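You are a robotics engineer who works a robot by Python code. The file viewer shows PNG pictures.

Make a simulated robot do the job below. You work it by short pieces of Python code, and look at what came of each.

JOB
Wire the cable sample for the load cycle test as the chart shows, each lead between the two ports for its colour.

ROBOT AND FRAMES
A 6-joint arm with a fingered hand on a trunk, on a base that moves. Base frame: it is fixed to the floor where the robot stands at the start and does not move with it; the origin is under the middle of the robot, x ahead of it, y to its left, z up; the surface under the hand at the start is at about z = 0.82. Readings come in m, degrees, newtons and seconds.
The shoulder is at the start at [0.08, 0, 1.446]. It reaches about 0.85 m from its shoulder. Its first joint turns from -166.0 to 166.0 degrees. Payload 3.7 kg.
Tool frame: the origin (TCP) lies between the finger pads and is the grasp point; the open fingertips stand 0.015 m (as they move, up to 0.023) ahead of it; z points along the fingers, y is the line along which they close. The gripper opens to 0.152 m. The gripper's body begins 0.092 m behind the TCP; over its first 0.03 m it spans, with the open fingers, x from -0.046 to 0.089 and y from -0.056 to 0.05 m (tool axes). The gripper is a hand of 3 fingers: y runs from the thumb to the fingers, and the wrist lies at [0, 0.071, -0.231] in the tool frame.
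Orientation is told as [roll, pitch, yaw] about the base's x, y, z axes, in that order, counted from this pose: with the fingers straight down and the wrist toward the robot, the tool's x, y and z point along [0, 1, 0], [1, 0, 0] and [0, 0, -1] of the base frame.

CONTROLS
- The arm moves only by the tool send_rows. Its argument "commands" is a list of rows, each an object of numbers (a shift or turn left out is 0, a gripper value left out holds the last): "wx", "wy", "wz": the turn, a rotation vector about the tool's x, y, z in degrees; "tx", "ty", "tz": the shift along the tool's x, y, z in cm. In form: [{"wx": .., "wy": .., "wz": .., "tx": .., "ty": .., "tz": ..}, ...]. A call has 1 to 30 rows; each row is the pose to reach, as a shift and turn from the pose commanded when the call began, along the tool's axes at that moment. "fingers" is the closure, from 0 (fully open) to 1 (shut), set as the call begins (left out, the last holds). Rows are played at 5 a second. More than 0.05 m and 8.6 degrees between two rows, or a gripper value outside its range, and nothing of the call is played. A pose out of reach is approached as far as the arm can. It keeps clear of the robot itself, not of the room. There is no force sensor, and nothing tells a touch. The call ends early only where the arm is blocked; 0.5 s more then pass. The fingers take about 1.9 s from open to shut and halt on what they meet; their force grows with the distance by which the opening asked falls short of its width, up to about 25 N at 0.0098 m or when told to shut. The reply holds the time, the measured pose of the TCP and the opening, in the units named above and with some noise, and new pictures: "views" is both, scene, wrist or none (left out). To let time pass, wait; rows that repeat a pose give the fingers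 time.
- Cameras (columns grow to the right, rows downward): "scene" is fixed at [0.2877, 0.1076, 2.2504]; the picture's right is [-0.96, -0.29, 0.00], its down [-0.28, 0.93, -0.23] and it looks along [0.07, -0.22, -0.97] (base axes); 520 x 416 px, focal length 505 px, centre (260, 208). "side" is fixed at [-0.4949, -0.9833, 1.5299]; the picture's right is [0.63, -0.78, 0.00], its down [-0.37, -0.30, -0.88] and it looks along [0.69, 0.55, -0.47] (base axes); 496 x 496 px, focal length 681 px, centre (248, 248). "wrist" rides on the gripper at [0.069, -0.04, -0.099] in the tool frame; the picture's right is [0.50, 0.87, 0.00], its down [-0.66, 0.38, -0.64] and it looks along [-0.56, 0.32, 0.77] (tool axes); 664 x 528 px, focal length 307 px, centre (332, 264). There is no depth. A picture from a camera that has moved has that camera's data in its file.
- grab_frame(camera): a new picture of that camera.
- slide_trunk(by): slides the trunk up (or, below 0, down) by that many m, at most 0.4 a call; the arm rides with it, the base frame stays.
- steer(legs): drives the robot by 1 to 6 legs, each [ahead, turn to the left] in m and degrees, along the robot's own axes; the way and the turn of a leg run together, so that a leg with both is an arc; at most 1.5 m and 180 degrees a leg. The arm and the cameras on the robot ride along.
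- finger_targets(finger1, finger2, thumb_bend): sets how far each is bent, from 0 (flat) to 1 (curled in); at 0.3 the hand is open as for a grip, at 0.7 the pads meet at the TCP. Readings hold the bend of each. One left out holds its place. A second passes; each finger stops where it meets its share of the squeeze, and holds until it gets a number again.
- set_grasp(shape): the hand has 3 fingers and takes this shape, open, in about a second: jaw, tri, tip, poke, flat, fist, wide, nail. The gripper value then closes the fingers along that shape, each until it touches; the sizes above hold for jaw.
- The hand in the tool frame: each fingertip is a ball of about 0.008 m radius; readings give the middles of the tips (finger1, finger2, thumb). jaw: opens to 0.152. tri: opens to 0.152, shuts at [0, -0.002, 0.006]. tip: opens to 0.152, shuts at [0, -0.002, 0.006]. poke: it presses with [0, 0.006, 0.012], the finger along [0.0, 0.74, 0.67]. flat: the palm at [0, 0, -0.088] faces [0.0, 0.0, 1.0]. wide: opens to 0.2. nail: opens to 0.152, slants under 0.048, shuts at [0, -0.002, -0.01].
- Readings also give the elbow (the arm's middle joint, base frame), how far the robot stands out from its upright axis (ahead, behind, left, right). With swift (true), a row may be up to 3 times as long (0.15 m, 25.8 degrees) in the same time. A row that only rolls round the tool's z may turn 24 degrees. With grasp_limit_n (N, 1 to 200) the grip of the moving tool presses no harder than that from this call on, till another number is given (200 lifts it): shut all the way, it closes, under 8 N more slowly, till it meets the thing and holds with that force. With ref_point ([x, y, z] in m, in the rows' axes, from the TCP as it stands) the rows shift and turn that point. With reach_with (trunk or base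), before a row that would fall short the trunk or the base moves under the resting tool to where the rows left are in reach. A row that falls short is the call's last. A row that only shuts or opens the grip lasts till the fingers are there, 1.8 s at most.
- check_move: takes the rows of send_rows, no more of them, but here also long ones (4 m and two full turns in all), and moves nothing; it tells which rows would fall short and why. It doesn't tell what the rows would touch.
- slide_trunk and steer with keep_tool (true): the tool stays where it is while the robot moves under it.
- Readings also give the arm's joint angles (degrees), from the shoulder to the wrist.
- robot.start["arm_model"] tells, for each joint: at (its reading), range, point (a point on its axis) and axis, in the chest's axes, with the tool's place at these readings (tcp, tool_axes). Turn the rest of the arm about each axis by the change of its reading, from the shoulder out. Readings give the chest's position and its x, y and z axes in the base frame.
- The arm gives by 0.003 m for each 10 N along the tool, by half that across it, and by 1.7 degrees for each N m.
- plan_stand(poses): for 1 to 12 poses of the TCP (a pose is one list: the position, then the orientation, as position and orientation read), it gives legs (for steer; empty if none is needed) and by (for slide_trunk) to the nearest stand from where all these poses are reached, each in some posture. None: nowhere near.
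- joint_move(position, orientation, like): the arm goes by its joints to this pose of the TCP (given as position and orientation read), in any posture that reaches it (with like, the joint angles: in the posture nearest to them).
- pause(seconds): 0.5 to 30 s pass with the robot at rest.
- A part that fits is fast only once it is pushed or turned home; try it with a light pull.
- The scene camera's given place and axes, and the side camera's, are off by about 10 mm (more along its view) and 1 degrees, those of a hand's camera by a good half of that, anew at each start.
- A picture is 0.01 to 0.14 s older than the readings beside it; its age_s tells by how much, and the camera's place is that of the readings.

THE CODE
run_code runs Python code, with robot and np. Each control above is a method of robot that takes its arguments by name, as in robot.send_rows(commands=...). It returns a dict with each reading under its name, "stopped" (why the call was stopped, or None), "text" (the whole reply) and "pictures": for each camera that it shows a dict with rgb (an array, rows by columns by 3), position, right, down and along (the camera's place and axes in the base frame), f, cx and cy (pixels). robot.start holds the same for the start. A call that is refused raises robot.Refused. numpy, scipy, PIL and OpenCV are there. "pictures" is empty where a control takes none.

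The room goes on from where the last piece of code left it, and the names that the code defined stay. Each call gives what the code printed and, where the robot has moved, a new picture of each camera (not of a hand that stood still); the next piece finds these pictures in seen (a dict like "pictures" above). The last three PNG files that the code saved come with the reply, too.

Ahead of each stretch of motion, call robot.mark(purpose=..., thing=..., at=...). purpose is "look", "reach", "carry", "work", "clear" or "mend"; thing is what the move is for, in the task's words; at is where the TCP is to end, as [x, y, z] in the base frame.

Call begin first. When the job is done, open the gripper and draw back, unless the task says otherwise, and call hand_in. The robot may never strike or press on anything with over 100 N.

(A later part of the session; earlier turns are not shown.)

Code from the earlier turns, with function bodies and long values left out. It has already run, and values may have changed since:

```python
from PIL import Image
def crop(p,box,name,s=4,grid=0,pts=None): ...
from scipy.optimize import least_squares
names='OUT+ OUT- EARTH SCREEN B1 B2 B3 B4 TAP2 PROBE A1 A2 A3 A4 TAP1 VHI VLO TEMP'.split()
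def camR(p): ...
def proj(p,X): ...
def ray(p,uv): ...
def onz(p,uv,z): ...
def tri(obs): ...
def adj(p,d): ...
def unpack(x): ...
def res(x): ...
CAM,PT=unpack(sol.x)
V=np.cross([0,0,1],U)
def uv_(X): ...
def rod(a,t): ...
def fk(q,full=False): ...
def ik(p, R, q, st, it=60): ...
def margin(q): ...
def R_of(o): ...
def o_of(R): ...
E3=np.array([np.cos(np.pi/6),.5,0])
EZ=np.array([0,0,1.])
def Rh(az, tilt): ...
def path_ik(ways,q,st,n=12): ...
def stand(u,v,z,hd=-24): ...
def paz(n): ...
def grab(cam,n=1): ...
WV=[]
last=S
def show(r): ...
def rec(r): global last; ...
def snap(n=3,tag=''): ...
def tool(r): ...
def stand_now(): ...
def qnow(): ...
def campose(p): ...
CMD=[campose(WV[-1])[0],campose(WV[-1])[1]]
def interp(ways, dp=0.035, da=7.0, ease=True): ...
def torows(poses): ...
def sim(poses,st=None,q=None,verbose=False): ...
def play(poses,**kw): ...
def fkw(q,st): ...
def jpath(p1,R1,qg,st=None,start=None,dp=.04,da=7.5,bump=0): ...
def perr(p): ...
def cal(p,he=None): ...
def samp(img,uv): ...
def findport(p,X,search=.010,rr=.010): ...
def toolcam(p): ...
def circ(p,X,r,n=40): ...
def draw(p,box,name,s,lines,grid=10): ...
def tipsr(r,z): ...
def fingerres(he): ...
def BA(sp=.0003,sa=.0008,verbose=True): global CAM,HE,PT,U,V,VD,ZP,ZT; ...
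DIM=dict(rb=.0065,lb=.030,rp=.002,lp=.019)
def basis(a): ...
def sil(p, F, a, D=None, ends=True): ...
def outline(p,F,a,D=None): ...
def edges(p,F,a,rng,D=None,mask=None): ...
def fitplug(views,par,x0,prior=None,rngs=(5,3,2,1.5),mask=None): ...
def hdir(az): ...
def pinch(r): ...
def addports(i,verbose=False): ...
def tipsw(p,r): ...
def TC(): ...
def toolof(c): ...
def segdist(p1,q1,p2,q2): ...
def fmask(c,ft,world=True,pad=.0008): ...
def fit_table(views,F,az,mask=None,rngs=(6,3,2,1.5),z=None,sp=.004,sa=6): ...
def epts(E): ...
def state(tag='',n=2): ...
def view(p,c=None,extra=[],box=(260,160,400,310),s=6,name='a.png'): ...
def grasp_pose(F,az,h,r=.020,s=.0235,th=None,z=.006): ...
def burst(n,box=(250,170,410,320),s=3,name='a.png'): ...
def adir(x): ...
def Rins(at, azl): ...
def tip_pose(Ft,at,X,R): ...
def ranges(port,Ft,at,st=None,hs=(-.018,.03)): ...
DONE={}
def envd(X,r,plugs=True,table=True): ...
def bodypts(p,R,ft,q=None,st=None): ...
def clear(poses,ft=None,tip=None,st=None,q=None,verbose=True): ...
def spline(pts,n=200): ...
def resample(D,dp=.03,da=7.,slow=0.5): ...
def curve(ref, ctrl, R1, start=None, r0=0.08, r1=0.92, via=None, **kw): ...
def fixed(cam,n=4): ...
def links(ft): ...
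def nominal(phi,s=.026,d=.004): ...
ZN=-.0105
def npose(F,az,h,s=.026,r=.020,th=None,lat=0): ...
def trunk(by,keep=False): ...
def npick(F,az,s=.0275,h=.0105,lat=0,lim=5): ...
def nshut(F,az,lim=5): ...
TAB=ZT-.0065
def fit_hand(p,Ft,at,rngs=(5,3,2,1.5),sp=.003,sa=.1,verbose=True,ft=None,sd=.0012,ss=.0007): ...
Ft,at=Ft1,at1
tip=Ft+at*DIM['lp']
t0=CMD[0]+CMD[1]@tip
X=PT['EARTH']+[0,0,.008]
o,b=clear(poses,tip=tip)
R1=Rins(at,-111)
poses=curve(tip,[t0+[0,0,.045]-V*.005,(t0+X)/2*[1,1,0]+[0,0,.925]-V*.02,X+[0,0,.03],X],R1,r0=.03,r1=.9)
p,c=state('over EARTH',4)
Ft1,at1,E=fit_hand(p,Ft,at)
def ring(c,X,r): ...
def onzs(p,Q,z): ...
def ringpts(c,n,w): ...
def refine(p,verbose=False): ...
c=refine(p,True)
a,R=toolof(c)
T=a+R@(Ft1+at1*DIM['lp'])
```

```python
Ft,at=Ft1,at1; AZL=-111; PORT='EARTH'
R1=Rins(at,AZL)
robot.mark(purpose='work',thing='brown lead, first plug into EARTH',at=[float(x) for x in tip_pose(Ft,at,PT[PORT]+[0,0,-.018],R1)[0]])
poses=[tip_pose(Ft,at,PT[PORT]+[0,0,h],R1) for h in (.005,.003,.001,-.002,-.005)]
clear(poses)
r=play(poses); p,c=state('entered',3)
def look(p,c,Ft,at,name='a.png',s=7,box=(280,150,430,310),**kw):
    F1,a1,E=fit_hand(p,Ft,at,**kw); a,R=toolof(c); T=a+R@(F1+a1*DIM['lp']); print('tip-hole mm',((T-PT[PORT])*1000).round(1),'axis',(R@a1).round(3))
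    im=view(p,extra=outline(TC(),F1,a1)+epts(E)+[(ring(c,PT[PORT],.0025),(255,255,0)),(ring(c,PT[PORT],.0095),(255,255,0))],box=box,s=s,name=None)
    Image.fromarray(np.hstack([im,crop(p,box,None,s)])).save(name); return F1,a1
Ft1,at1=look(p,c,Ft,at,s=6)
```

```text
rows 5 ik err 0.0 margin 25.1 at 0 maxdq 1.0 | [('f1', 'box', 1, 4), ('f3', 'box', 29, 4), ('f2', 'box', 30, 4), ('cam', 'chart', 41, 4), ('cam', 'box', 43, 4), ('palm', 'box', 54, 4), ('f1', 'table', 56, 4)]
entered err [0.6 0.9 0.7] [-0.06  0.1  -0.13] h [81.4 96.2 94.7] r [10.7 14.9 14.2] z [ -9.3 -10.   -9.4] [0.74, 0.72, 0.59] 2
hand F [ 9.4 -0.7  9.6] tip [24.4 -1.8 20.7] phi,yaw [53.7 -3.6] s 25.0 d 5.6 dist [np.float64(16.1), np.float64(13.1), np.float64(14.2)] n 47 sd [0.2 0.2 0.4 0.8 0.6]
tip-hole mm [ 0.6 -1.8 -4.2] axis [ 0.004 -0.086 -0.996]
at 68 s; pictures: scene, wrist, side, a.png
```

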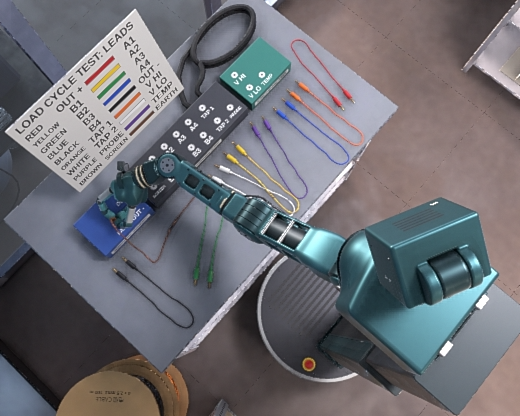

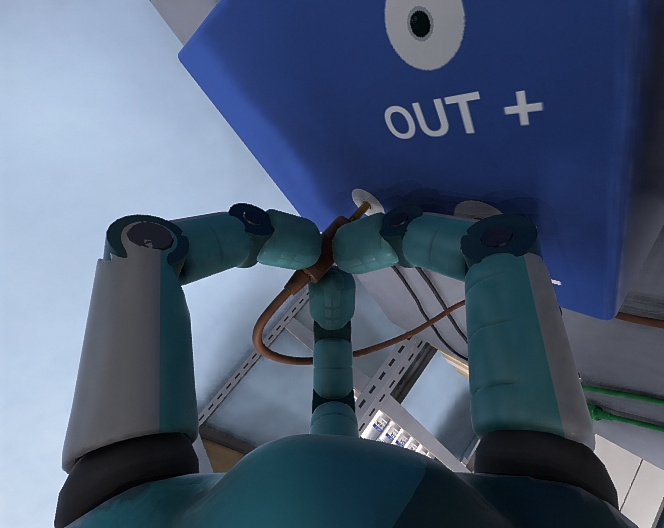

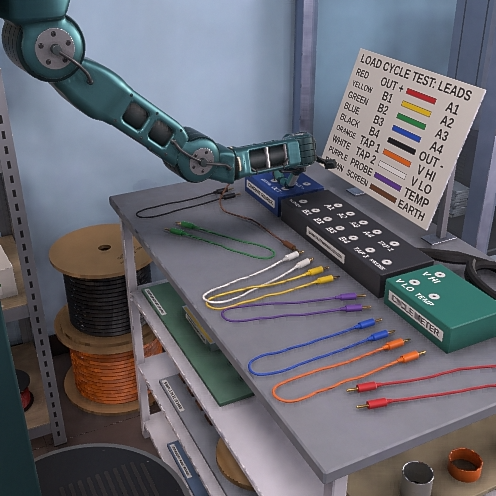

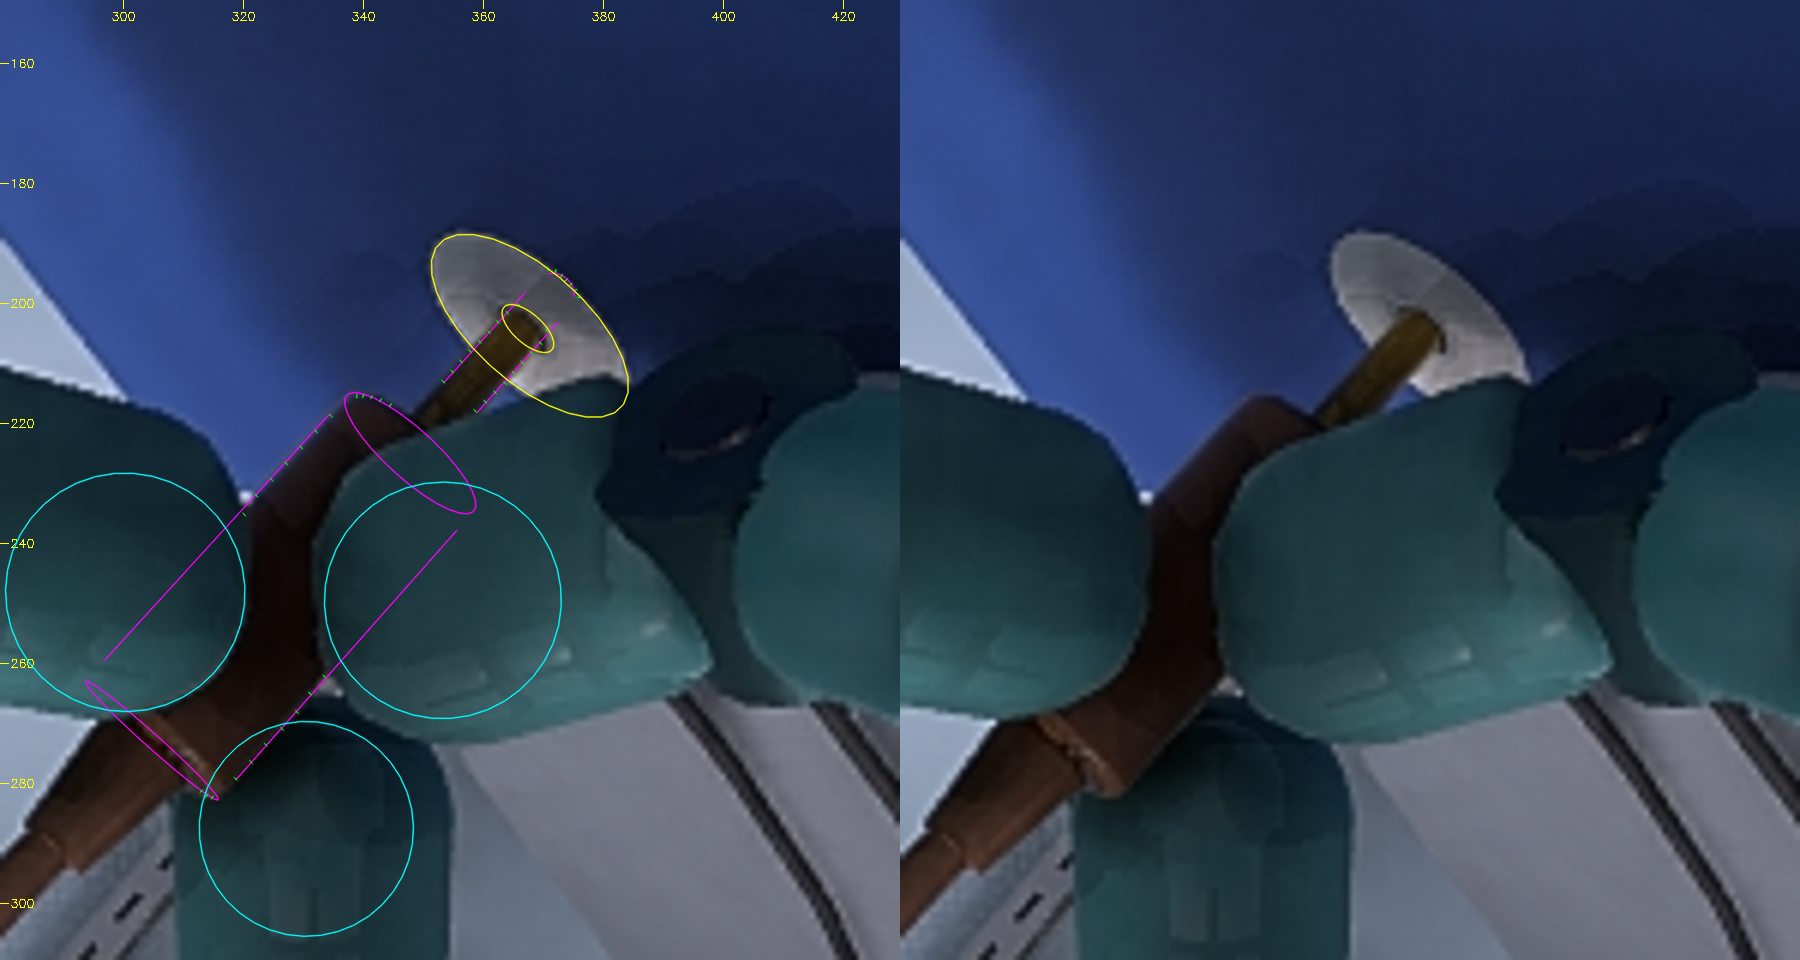

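```python
def seat_pose(Ft,at,R1,port,dphi,depth,sk=.023,shift=0.):
    K=Ft-at*sk; ax=np.cross(hdir(AZL),EZ)   # turning about this axis raises the lean
    R=rod(ax,np.radians(dphi))@R1; Kw=PT[port]+[0,0,DIM['lp']+sk-depth]+hdir(AZL)*shift
    return Kw-R@K,R
print(np.degrees(np.arccos(-(seat_pose(Ft,at,R1,PORT,10,0)[1]@EZ)[2])))
poses=[seat_pose(Ft,at,R1,PORT,d,h) for d,h in [(3,.007),(6,.009),(9,.011),(11,.0125)]]
clear(poses)
r=play(poses); p,c=state('straighten 1',3)
def look2(p,c,name='a.png',s=6,box=(270,160,420,320),gap=None,lines=[]):
    L=[(ring(c,PT[PORT],.0025),(255,255,0)),(ring(c,PT[PORT],.0095),(255,255,0))]+lines
    if gap is not None: L+=outline(c,PT[PORT]+[0,0,gap],-EZ)[:2]+outline(c,PT[PORT]+[0,0,gap],-EZ)[5:]
    im=view(p,extra=L,box=box,s=s,name=None); im=np.hstack([im,crop(p,box,None,s)])
    if name: Image.fromarray(im).save(name)
    return im
look2(p,c,gap=DIM['lp']-.0125);
```

```text
39.36209821251584
rows 4 ik err 0.0 margin 18.3 at 3 maxdq 4.7 | [('f1', 'box', 0, 3), ('f3', 'box', 22, 3), ('f2', 'box', 23, 3), ('cam', 'chart', 43, 0), ('cam', 'box', 47, 0), ('f1', 'table', 56, 3), ('palm', 'box', 57, 0)]
straighten 1 err [-0.1  1.2  2.6] [ 0.4  -0.04 -0.2 ] h [82.3 91.4 90.2] r [ 8.6 14.9 14.1] z [-11.9 -10.   -9.4] [0.76, 0.72, 0.59] 3
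at 69 s; pictures: scene, wrist, side, a.png
```

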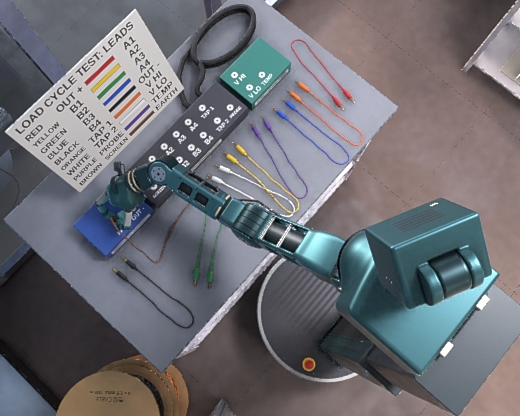

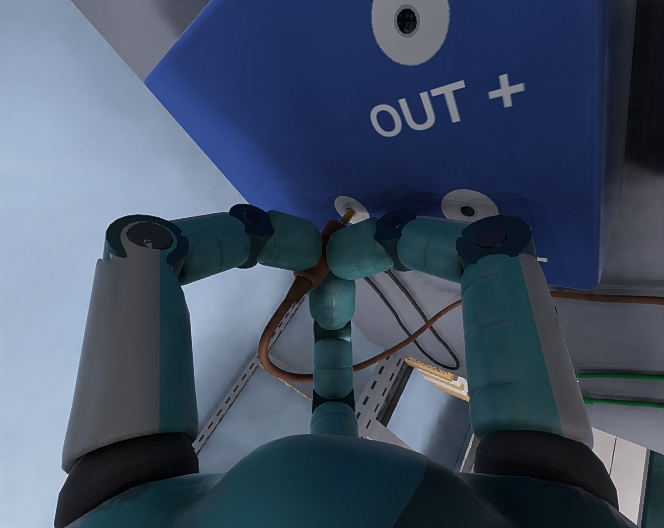

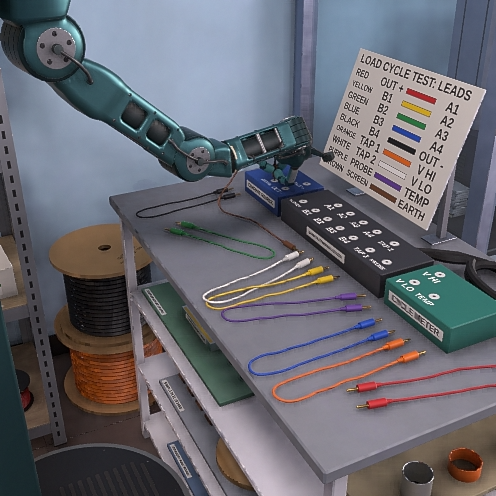

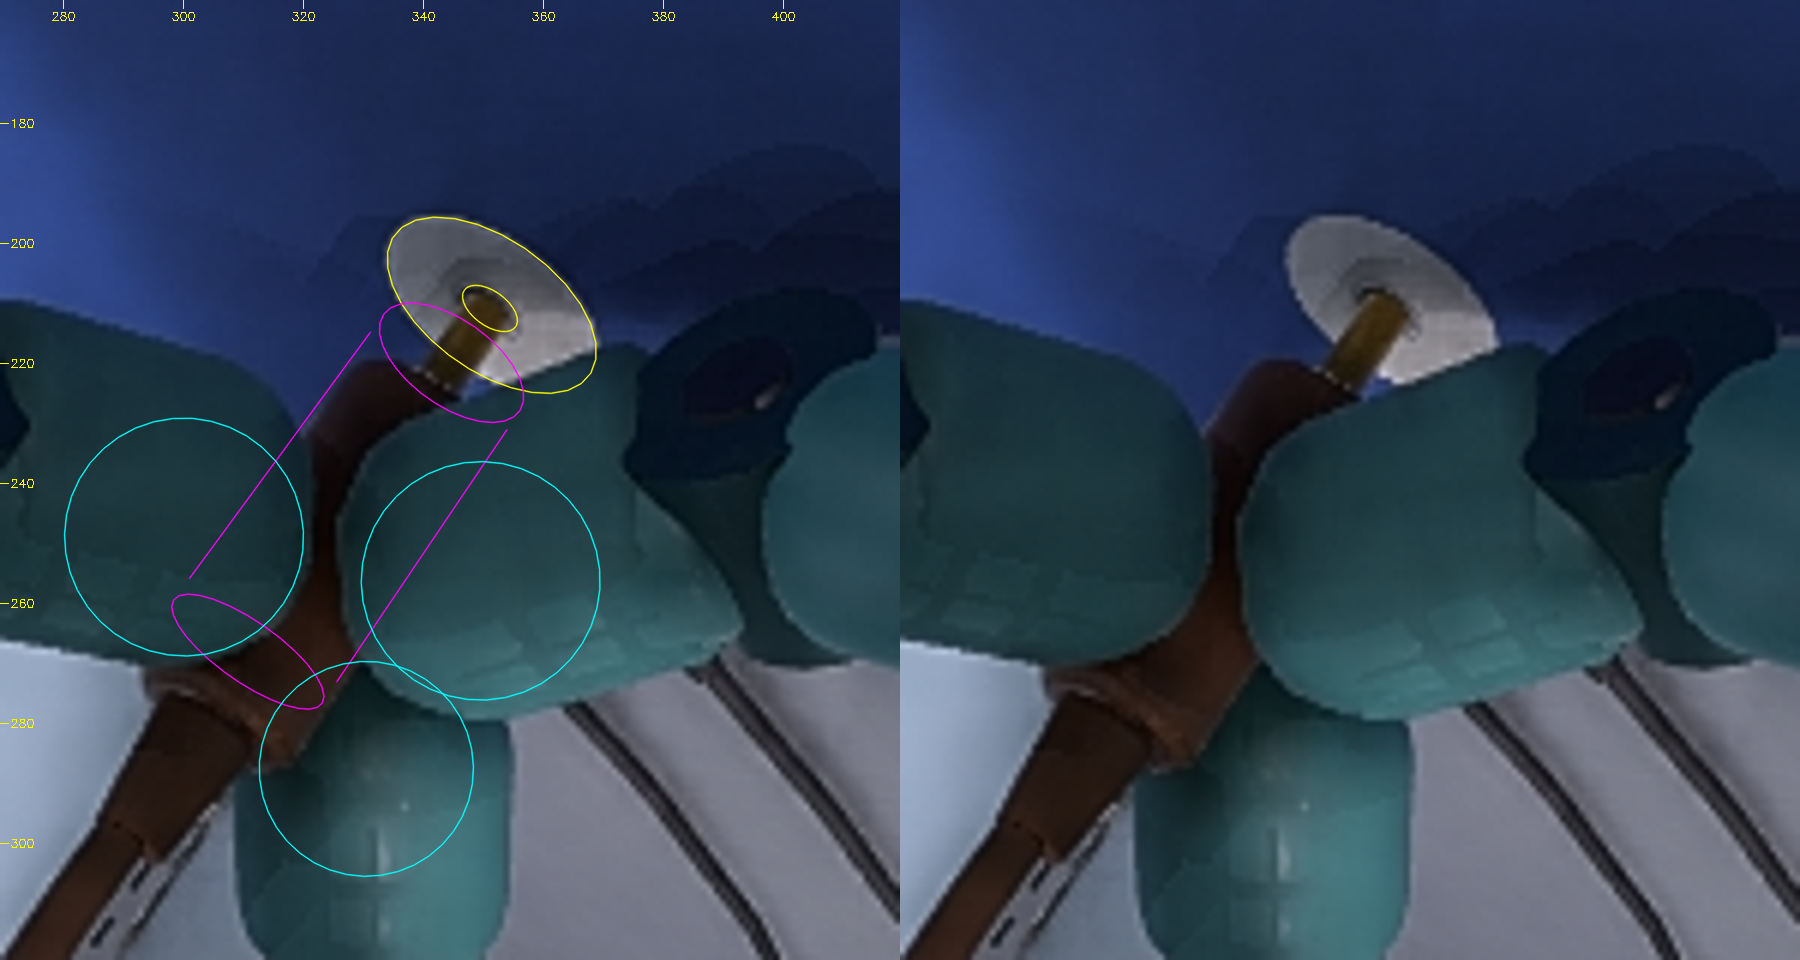

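```python
def fit_sock(p,c,depth,verbose=True,ft=None):
    ft=last['fingertips'] if ft is None else ft; H=PT[PORT]+[0,0,-.003]
    def par(x):
        a=np.array([x[0],x[1],-1.]);a/=np.linalg.norm(a); return H-a*(DIM['lp']-x[2]+.003),a
    fm=fmask(c,ft,pad=.0003); mask=lambda P,uv: P[2]<ZP+.0015 or fm(P,uv)
    best=None
    for d0 in depth:
        x0=np.array([0,0,d0]); x,s,E=fitplug([c],par,x0,prior=lambda x:np.r_[x[:2]/.06,(x[2]-d0)/.005],rngs=(5,3,2,1.5),mask=mask)
        sc_=sum(1 for (e,f) in zip(E[0],s.fun) if abs(f)<1.2 and e[3]>=3)+.2*(np.abs(s.fun)<1.2).sum()
        if best is None or sc_>best[0]: best=(sc_,x,E)
    sc_,x,E=best; F,a=par(x); t,R=toolof(c); fw=np.array(ft)@R.T+t
    if verbose: print('depth',round(x[2]*1000,1),'tilt',np.degrees(x[:2]).round(1),'score',round(sc_,1),'s of balls',((F-fw)@a*1000).round(1),'dist',(np.linalg.norm(np.cross(fw-F,a),axis=1)*1000).round(1),'axis off from pair line toward lean',round(1000*((F-a*((F-fw[1:].mean(0))@a))-fw[1:].mean(0))@hdir(AZL),1))
    return x[2],F,a,E
d,Fw,aw,E=fit_sock(p,c,(.005,.008,.011))
poses=[seat_pose(Ft,at,R1,PORT,d_,h) for d_,h in [(15,.012),(19,.012),(22,.0125)]]
clear(poses)
r=play(poses); p,c=state('straighten 2',3)
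d,Fw,aw,E=fit_sock(p,c,(.005,.008,.011))
look2(p,c,lines=outline(c,Fw,aw)+epts(E));
```

```text
depth 7.7 tilt [ 2. -4.] score 13.8 s of balls [14.7 25.2 22.6] dist [18.7 11.7 14.9] axis off from pair line toward lean -5.0
rows 3 ik err 0.0 margin 9.9 at 2 maxdq 5.8 | [('f1', 'box', 7, 0), ('f3', 'box', 23, 2), ('f2', 'box', 24, 2), ('cam', 'chart', 50, 0), ('f1', 'table', 63, 0), ('cam', 'box', 66, 0), ('palm', 'box', 68, 0)]
straighten 2 err [-0.2  0.6  0. ] [ 0.49 -0.27 -0.2 ] h [83.3 88.5 88.5] r [ 8.6 14.8 14.1] z [-11.9  -8.7  -9.4] [0.75, 0.72, 0.59] 3
depth 9.8 tilt [ 2.2 -0.7] score 13.2 s of balls [18.8 24.4 23.4] dist [18.3 11.2 13.7] axis off from pair line toward lean -2.5
at 70 s; pictures: scene, wrist, side, a.png
```

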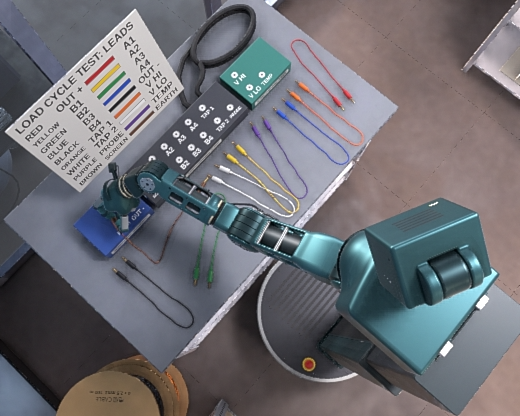

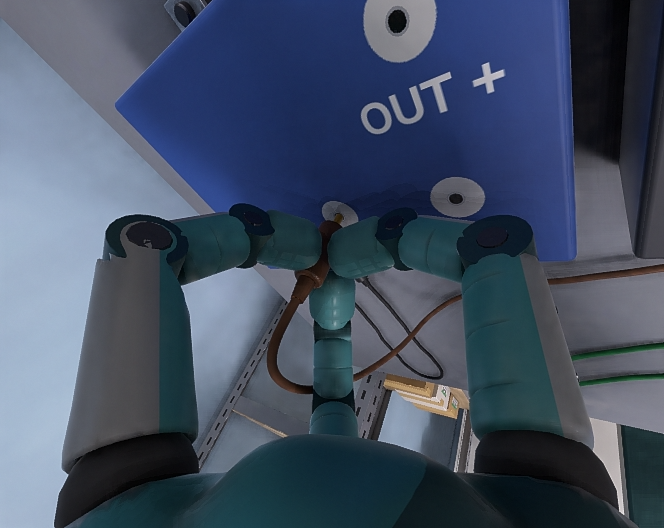

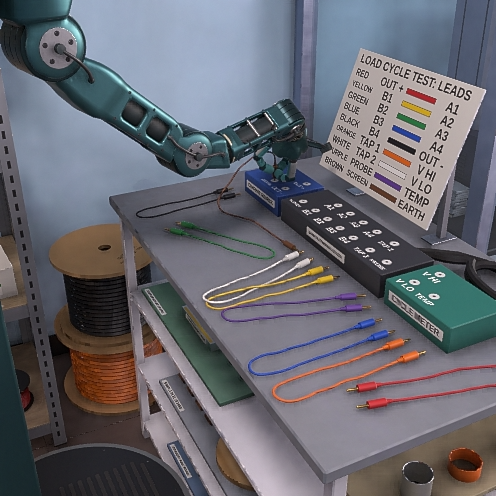

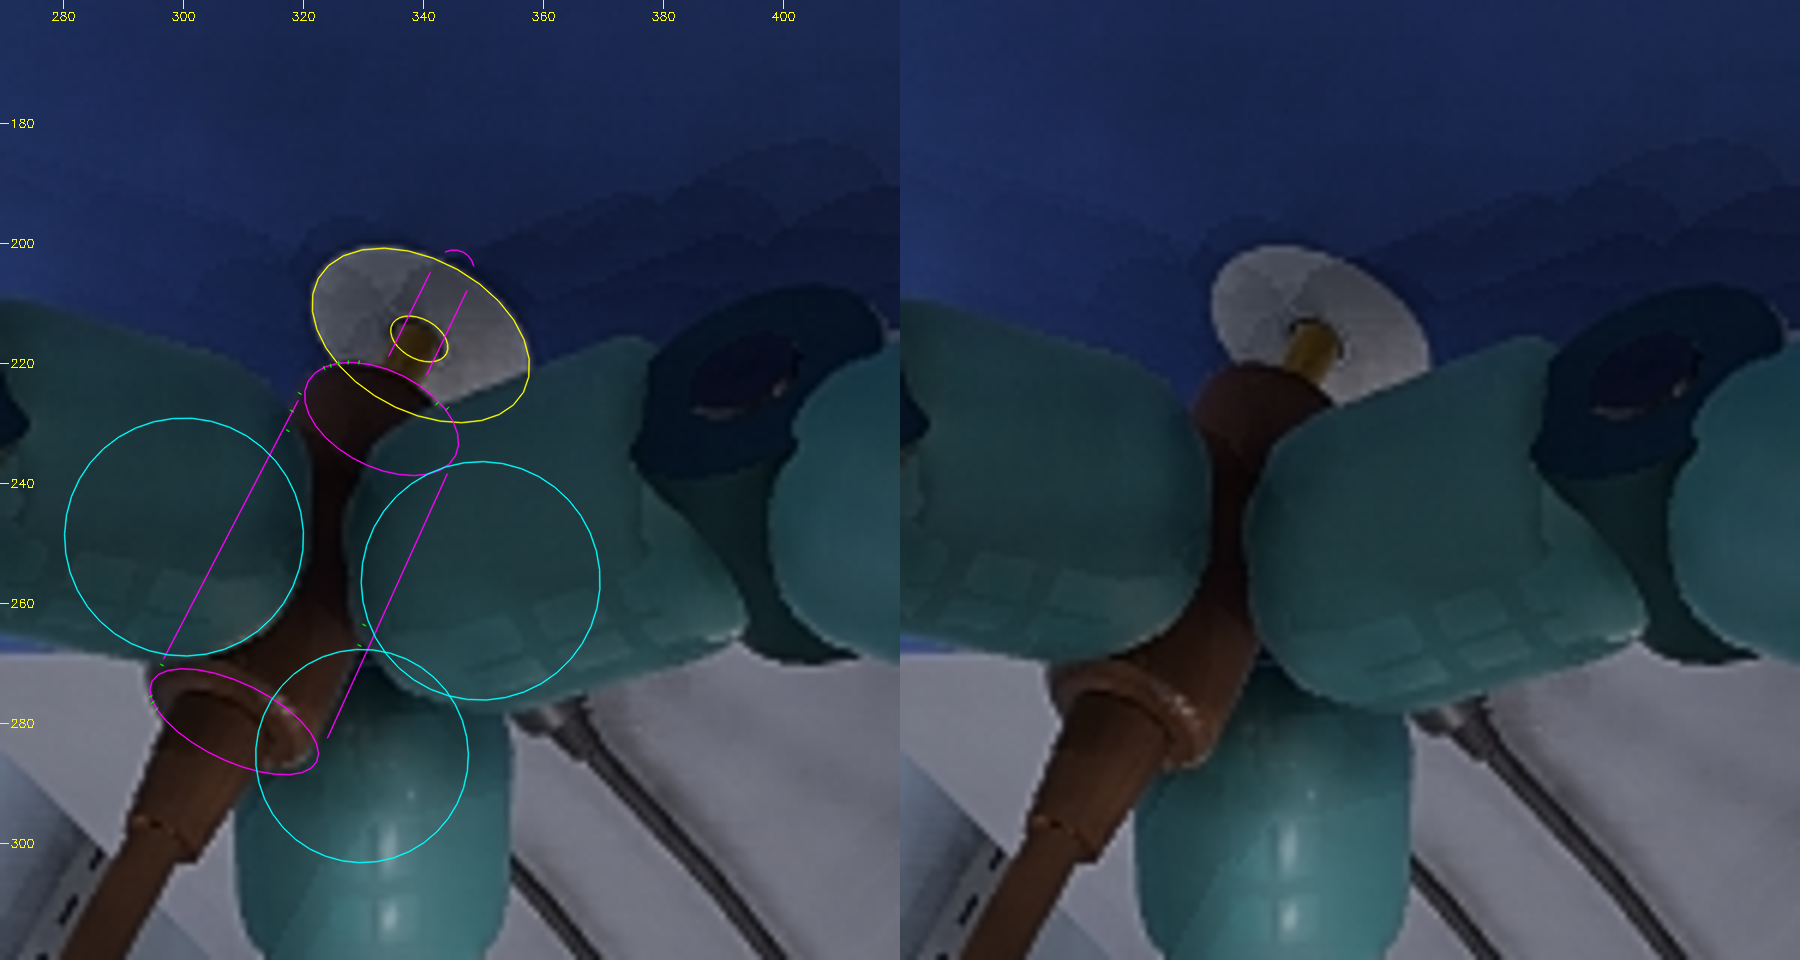

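```python
poses=[seat_pose(Ft,at,R1,PORT,d_,h) for d_,h in [(23,.015),(24,.018),(24,.020),(24,.022)]]
clear(poses)
r=play(poses); p,c=state('push',3)
d,Fw,aw,E=fit_sock(p,c,(.011,.014,.018))
look2(p,c,lines=outline(c,Fw,aw)+epts(E));
```

```text
rows 4 ik err 0.0 margin 9.6 at 1 maxdq 1.1 | [('f1', 'box', 4, 3), ('f2', 'box', 13, 3), ('f3', 'box', 13, 3), ('cam', 'chart', 53, 3), ('f1', 'table', 59, 3), ('palm', 'box', 68, 3), ('f2', 'table', 69, 3)]
push err [0.3 1.6 2.9] [-0.19 -0.18 -0.12] h [77.5 83.8 82. ] r [ 7.6 15.1 14.1] z [-11.4 -10.9  -9.4] [0.76, 0.72, 0.59] 2
depth 14.6 tilt [ 1.2 -3.7] score 11.6 s of balls [16.8 24.4 21.5] dist [17.3 11.9 13.6] axis off from pair line toward lean -3.3
at 71 s; pictures: scene, wrist, side, a.png
```

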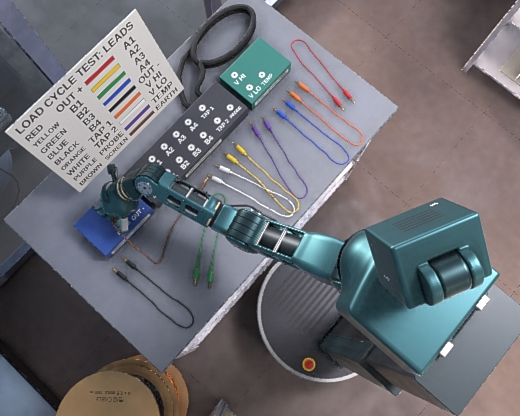

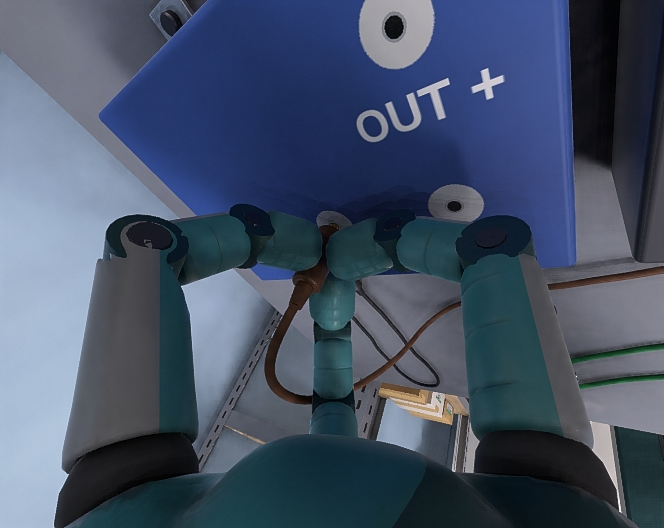

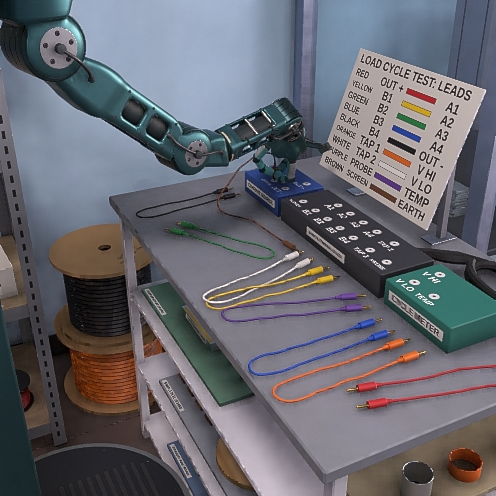

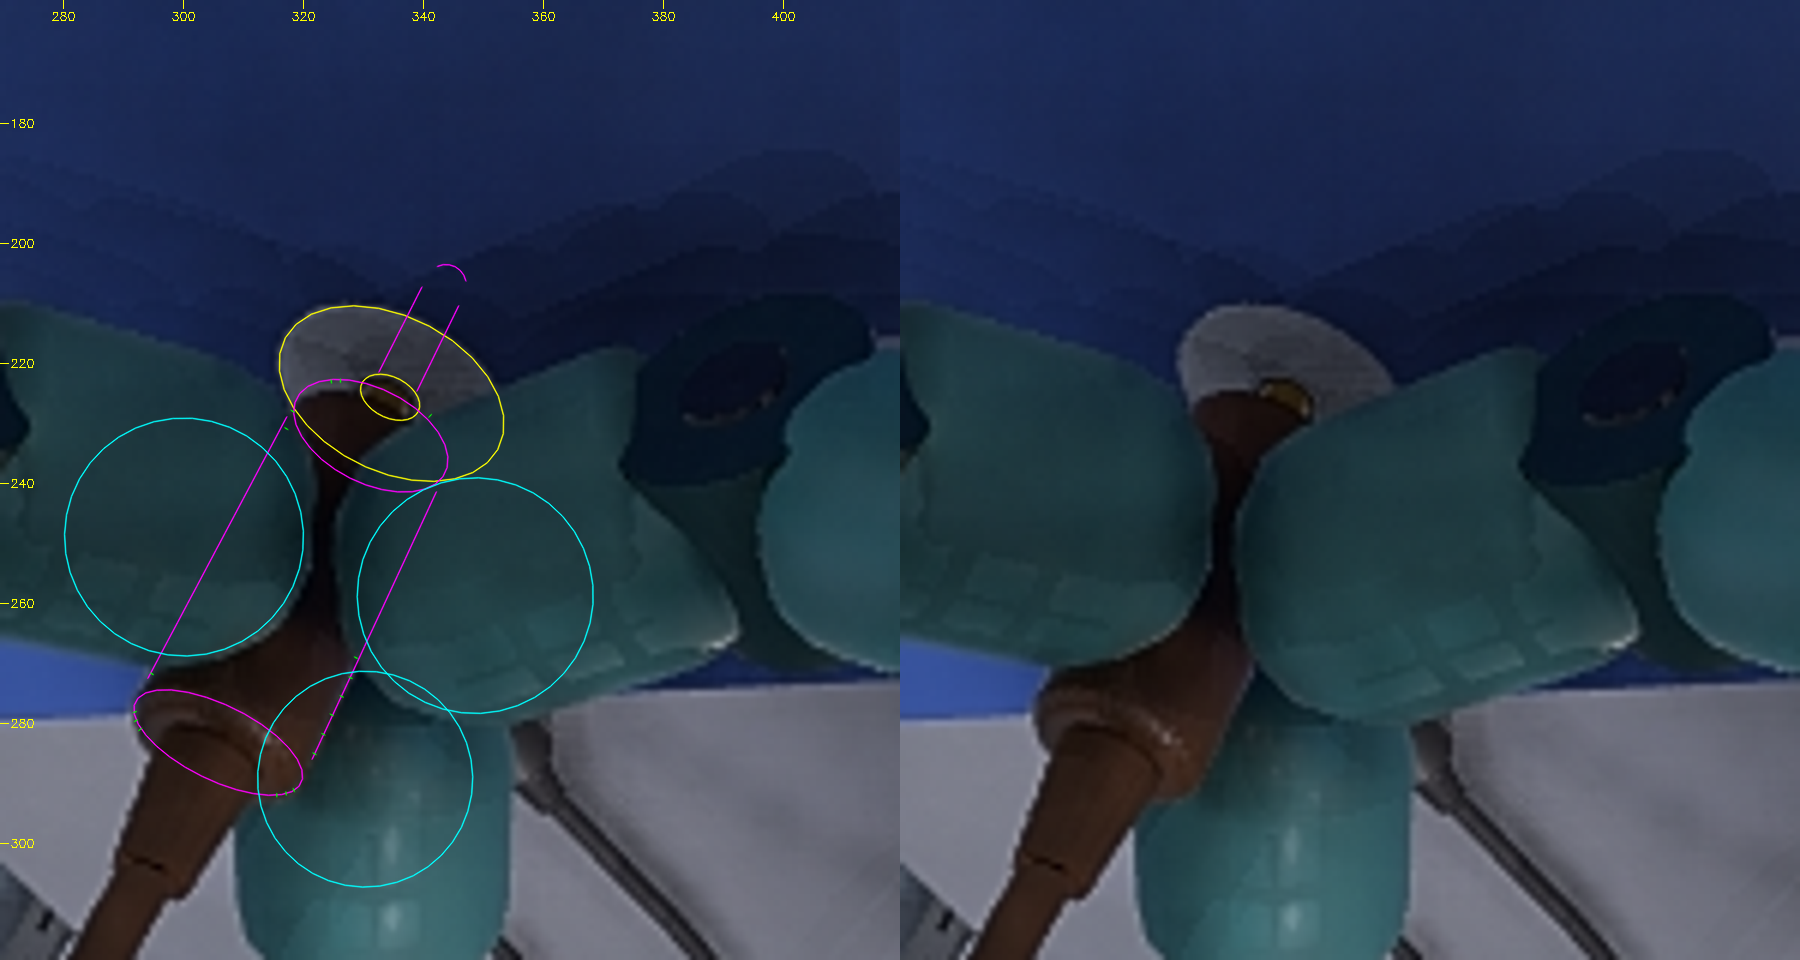

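```python
poses=[seat_pose(Ft,at,R1,PORT,d_,h) for d_,h in [(25,.022),(26,.024),(27,.026),(27,.028)]]
clear(poses)
r=play(poses,grasp_limit_n=12); p,c=state('push 2',3)
d,Fw,aw,E=fit_sock(p,c,(.014,.016,.0185))
look2(p,c,lines=outline(c,Fw,aw)+epts(E));
```

```text
rows 4 ik err 0.0 margin 9.1 at 2 maxdq 1.2 | [('f1', 'box', 0, 3), ('f3', 'box', 7, 3), ('f2', 'box', 9, 3), ('cam', 'chart', 52, 3), ('f1', 'table', 56, 3), ('f3', 'table', 63, 3), ('palm', 'box', 65, 3)]
push 2 err [1.  1.5 5.4] [ 0.06 -0.14 -0.12] h [79.8 78.7 78.7] r [ 4.8 15.2 14.1] z [-15.6  -9.   -9.4] [0.78, 0.72, 0.59] 2
depth 14.8 tilt [-1.1 -3.5] score 9.4 s of balls [19.2 19.1 18.9] dist [16.7 12.3 13.2] axis off from pair line toward lean -2.7
at 72 s; pictures: scene, wrist, side, a.png
```

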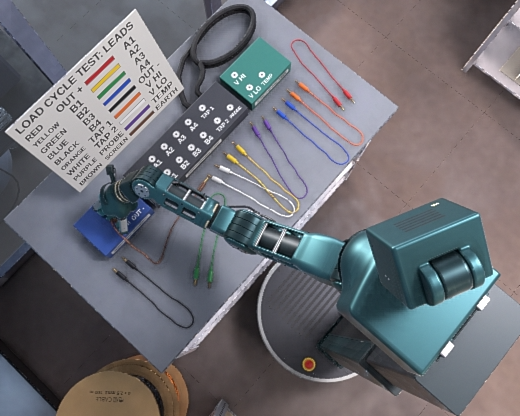

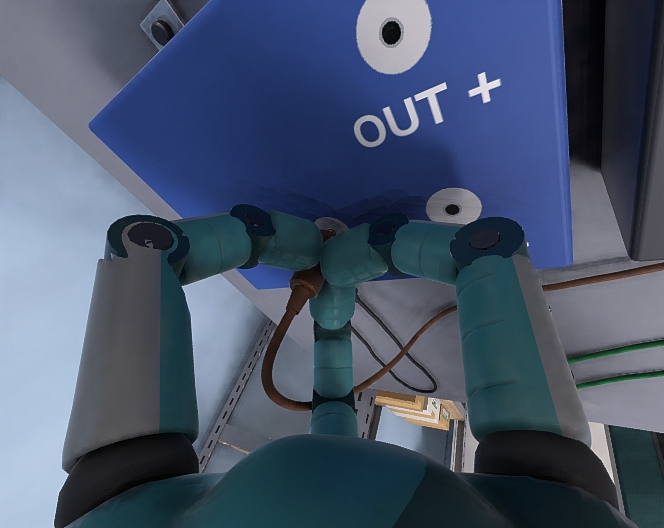

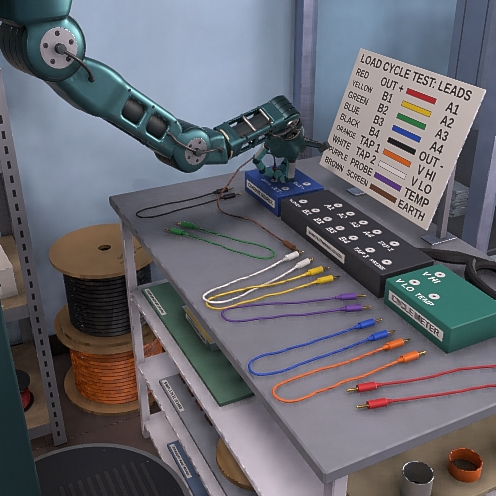

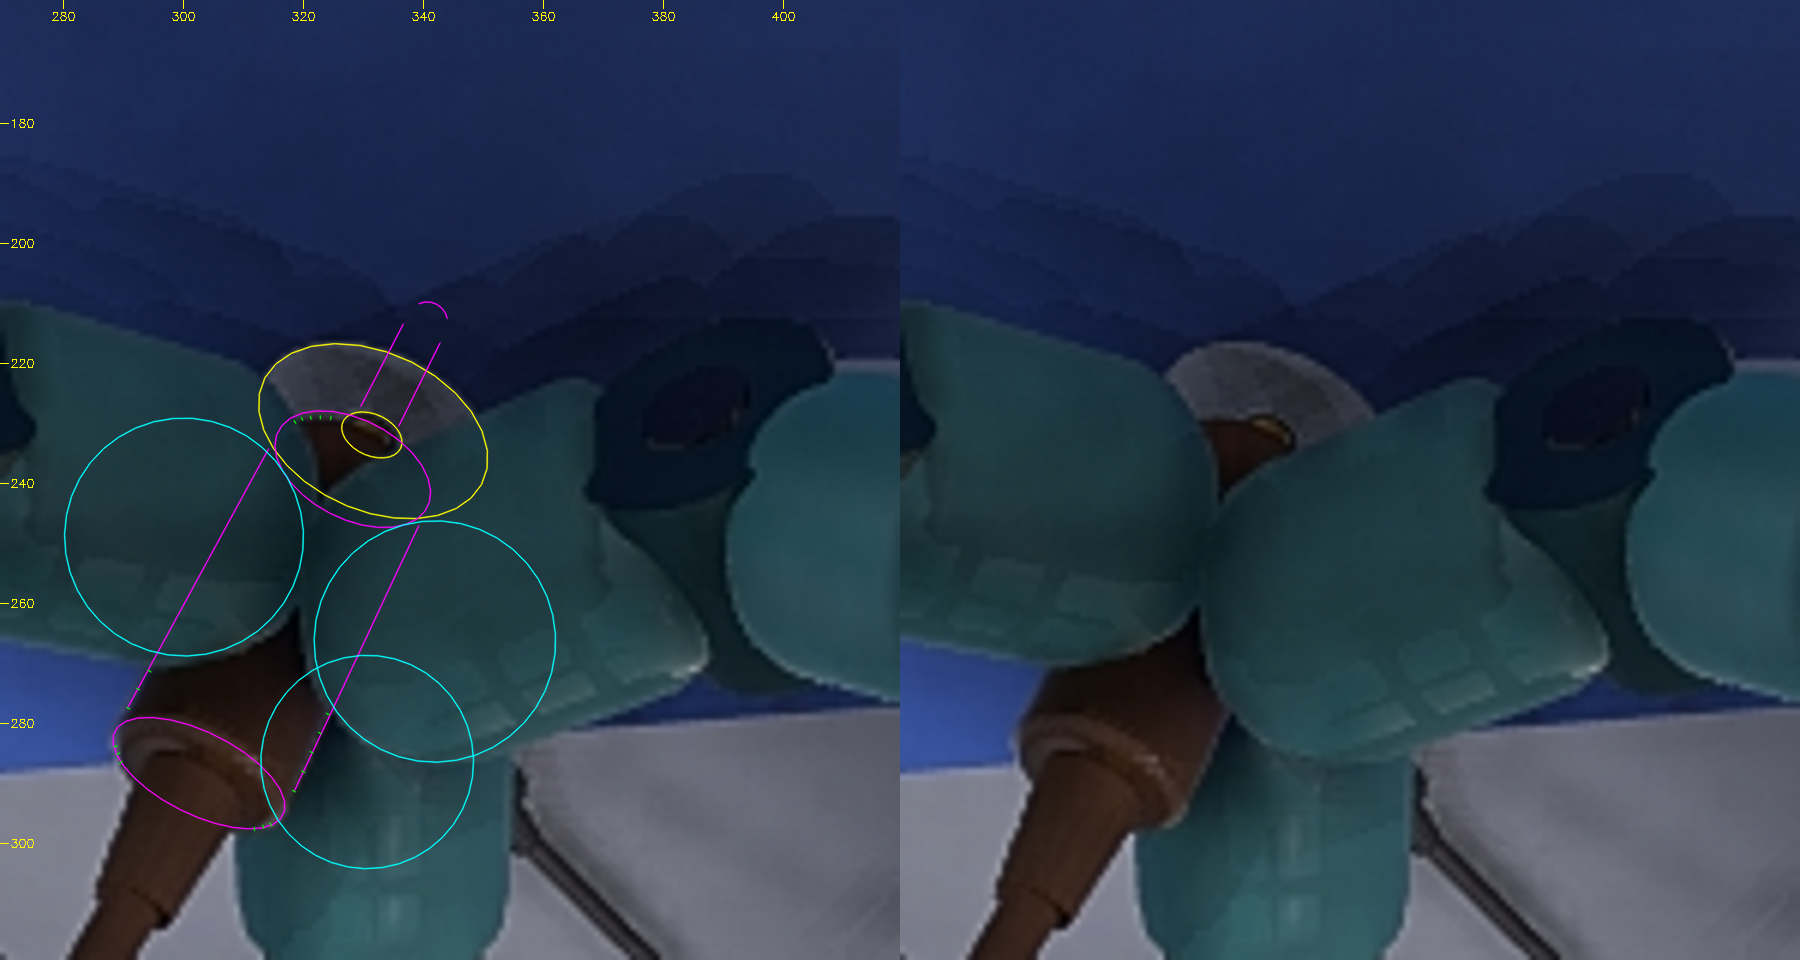

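```python
Rn=CMD[1].copy()
def neck_pose(R,port,h,r=.0135,off=0.):
    return PT[port]+[0,0,h]+hdir(AZL)*off-R@(-.5*r*E3+ZN*EZ),R
print((CMD[0]+Rn@(-.5*.0145*E3+ZN*EZ)-PT[PORT])*1000)
poses=[(CMD[0]+[0,0,.008],Rn),neck_pose(Rn,PORT,.034,off=.001),neck_pose(Rn,PORT,.044)]
r=play(poses,fingers=.86,grasp_limit_n=5); p,c=state('neck',3)
d,Fw,aw,E=fit_sock(p,c,(.012,.015,.0185))
look2(p,c,lines=outline(c,Fw,aw)+epts(E));
sd=fixed('side',6); draw(sd,(245,140,315,200),'b.png',14,outline(sd,Fw,aw)[:2]+outline(sd,Fw,aw)[5:]);
```

```text
[-1.0373 -3.5096 18.6359]
neck err [-0.2  2.  -0.2] [-0.18 -0.15 -0.21] h [ 89.3 100.2 100. ] r [18.6 19.8 18.6] z [ -9.8  -9.9 -10.2] [0.7, 0.7, 0.56] 3
depth 14.1 tilt [ 0.1 -3.7] score 14.0 s of balls [27.6 40.6 39.4] dist [23.5 17.  16.6] axis off from pair line toward lean 1.6
at 73 s; pictures: scene, wrist, side, a.png, b.png
```

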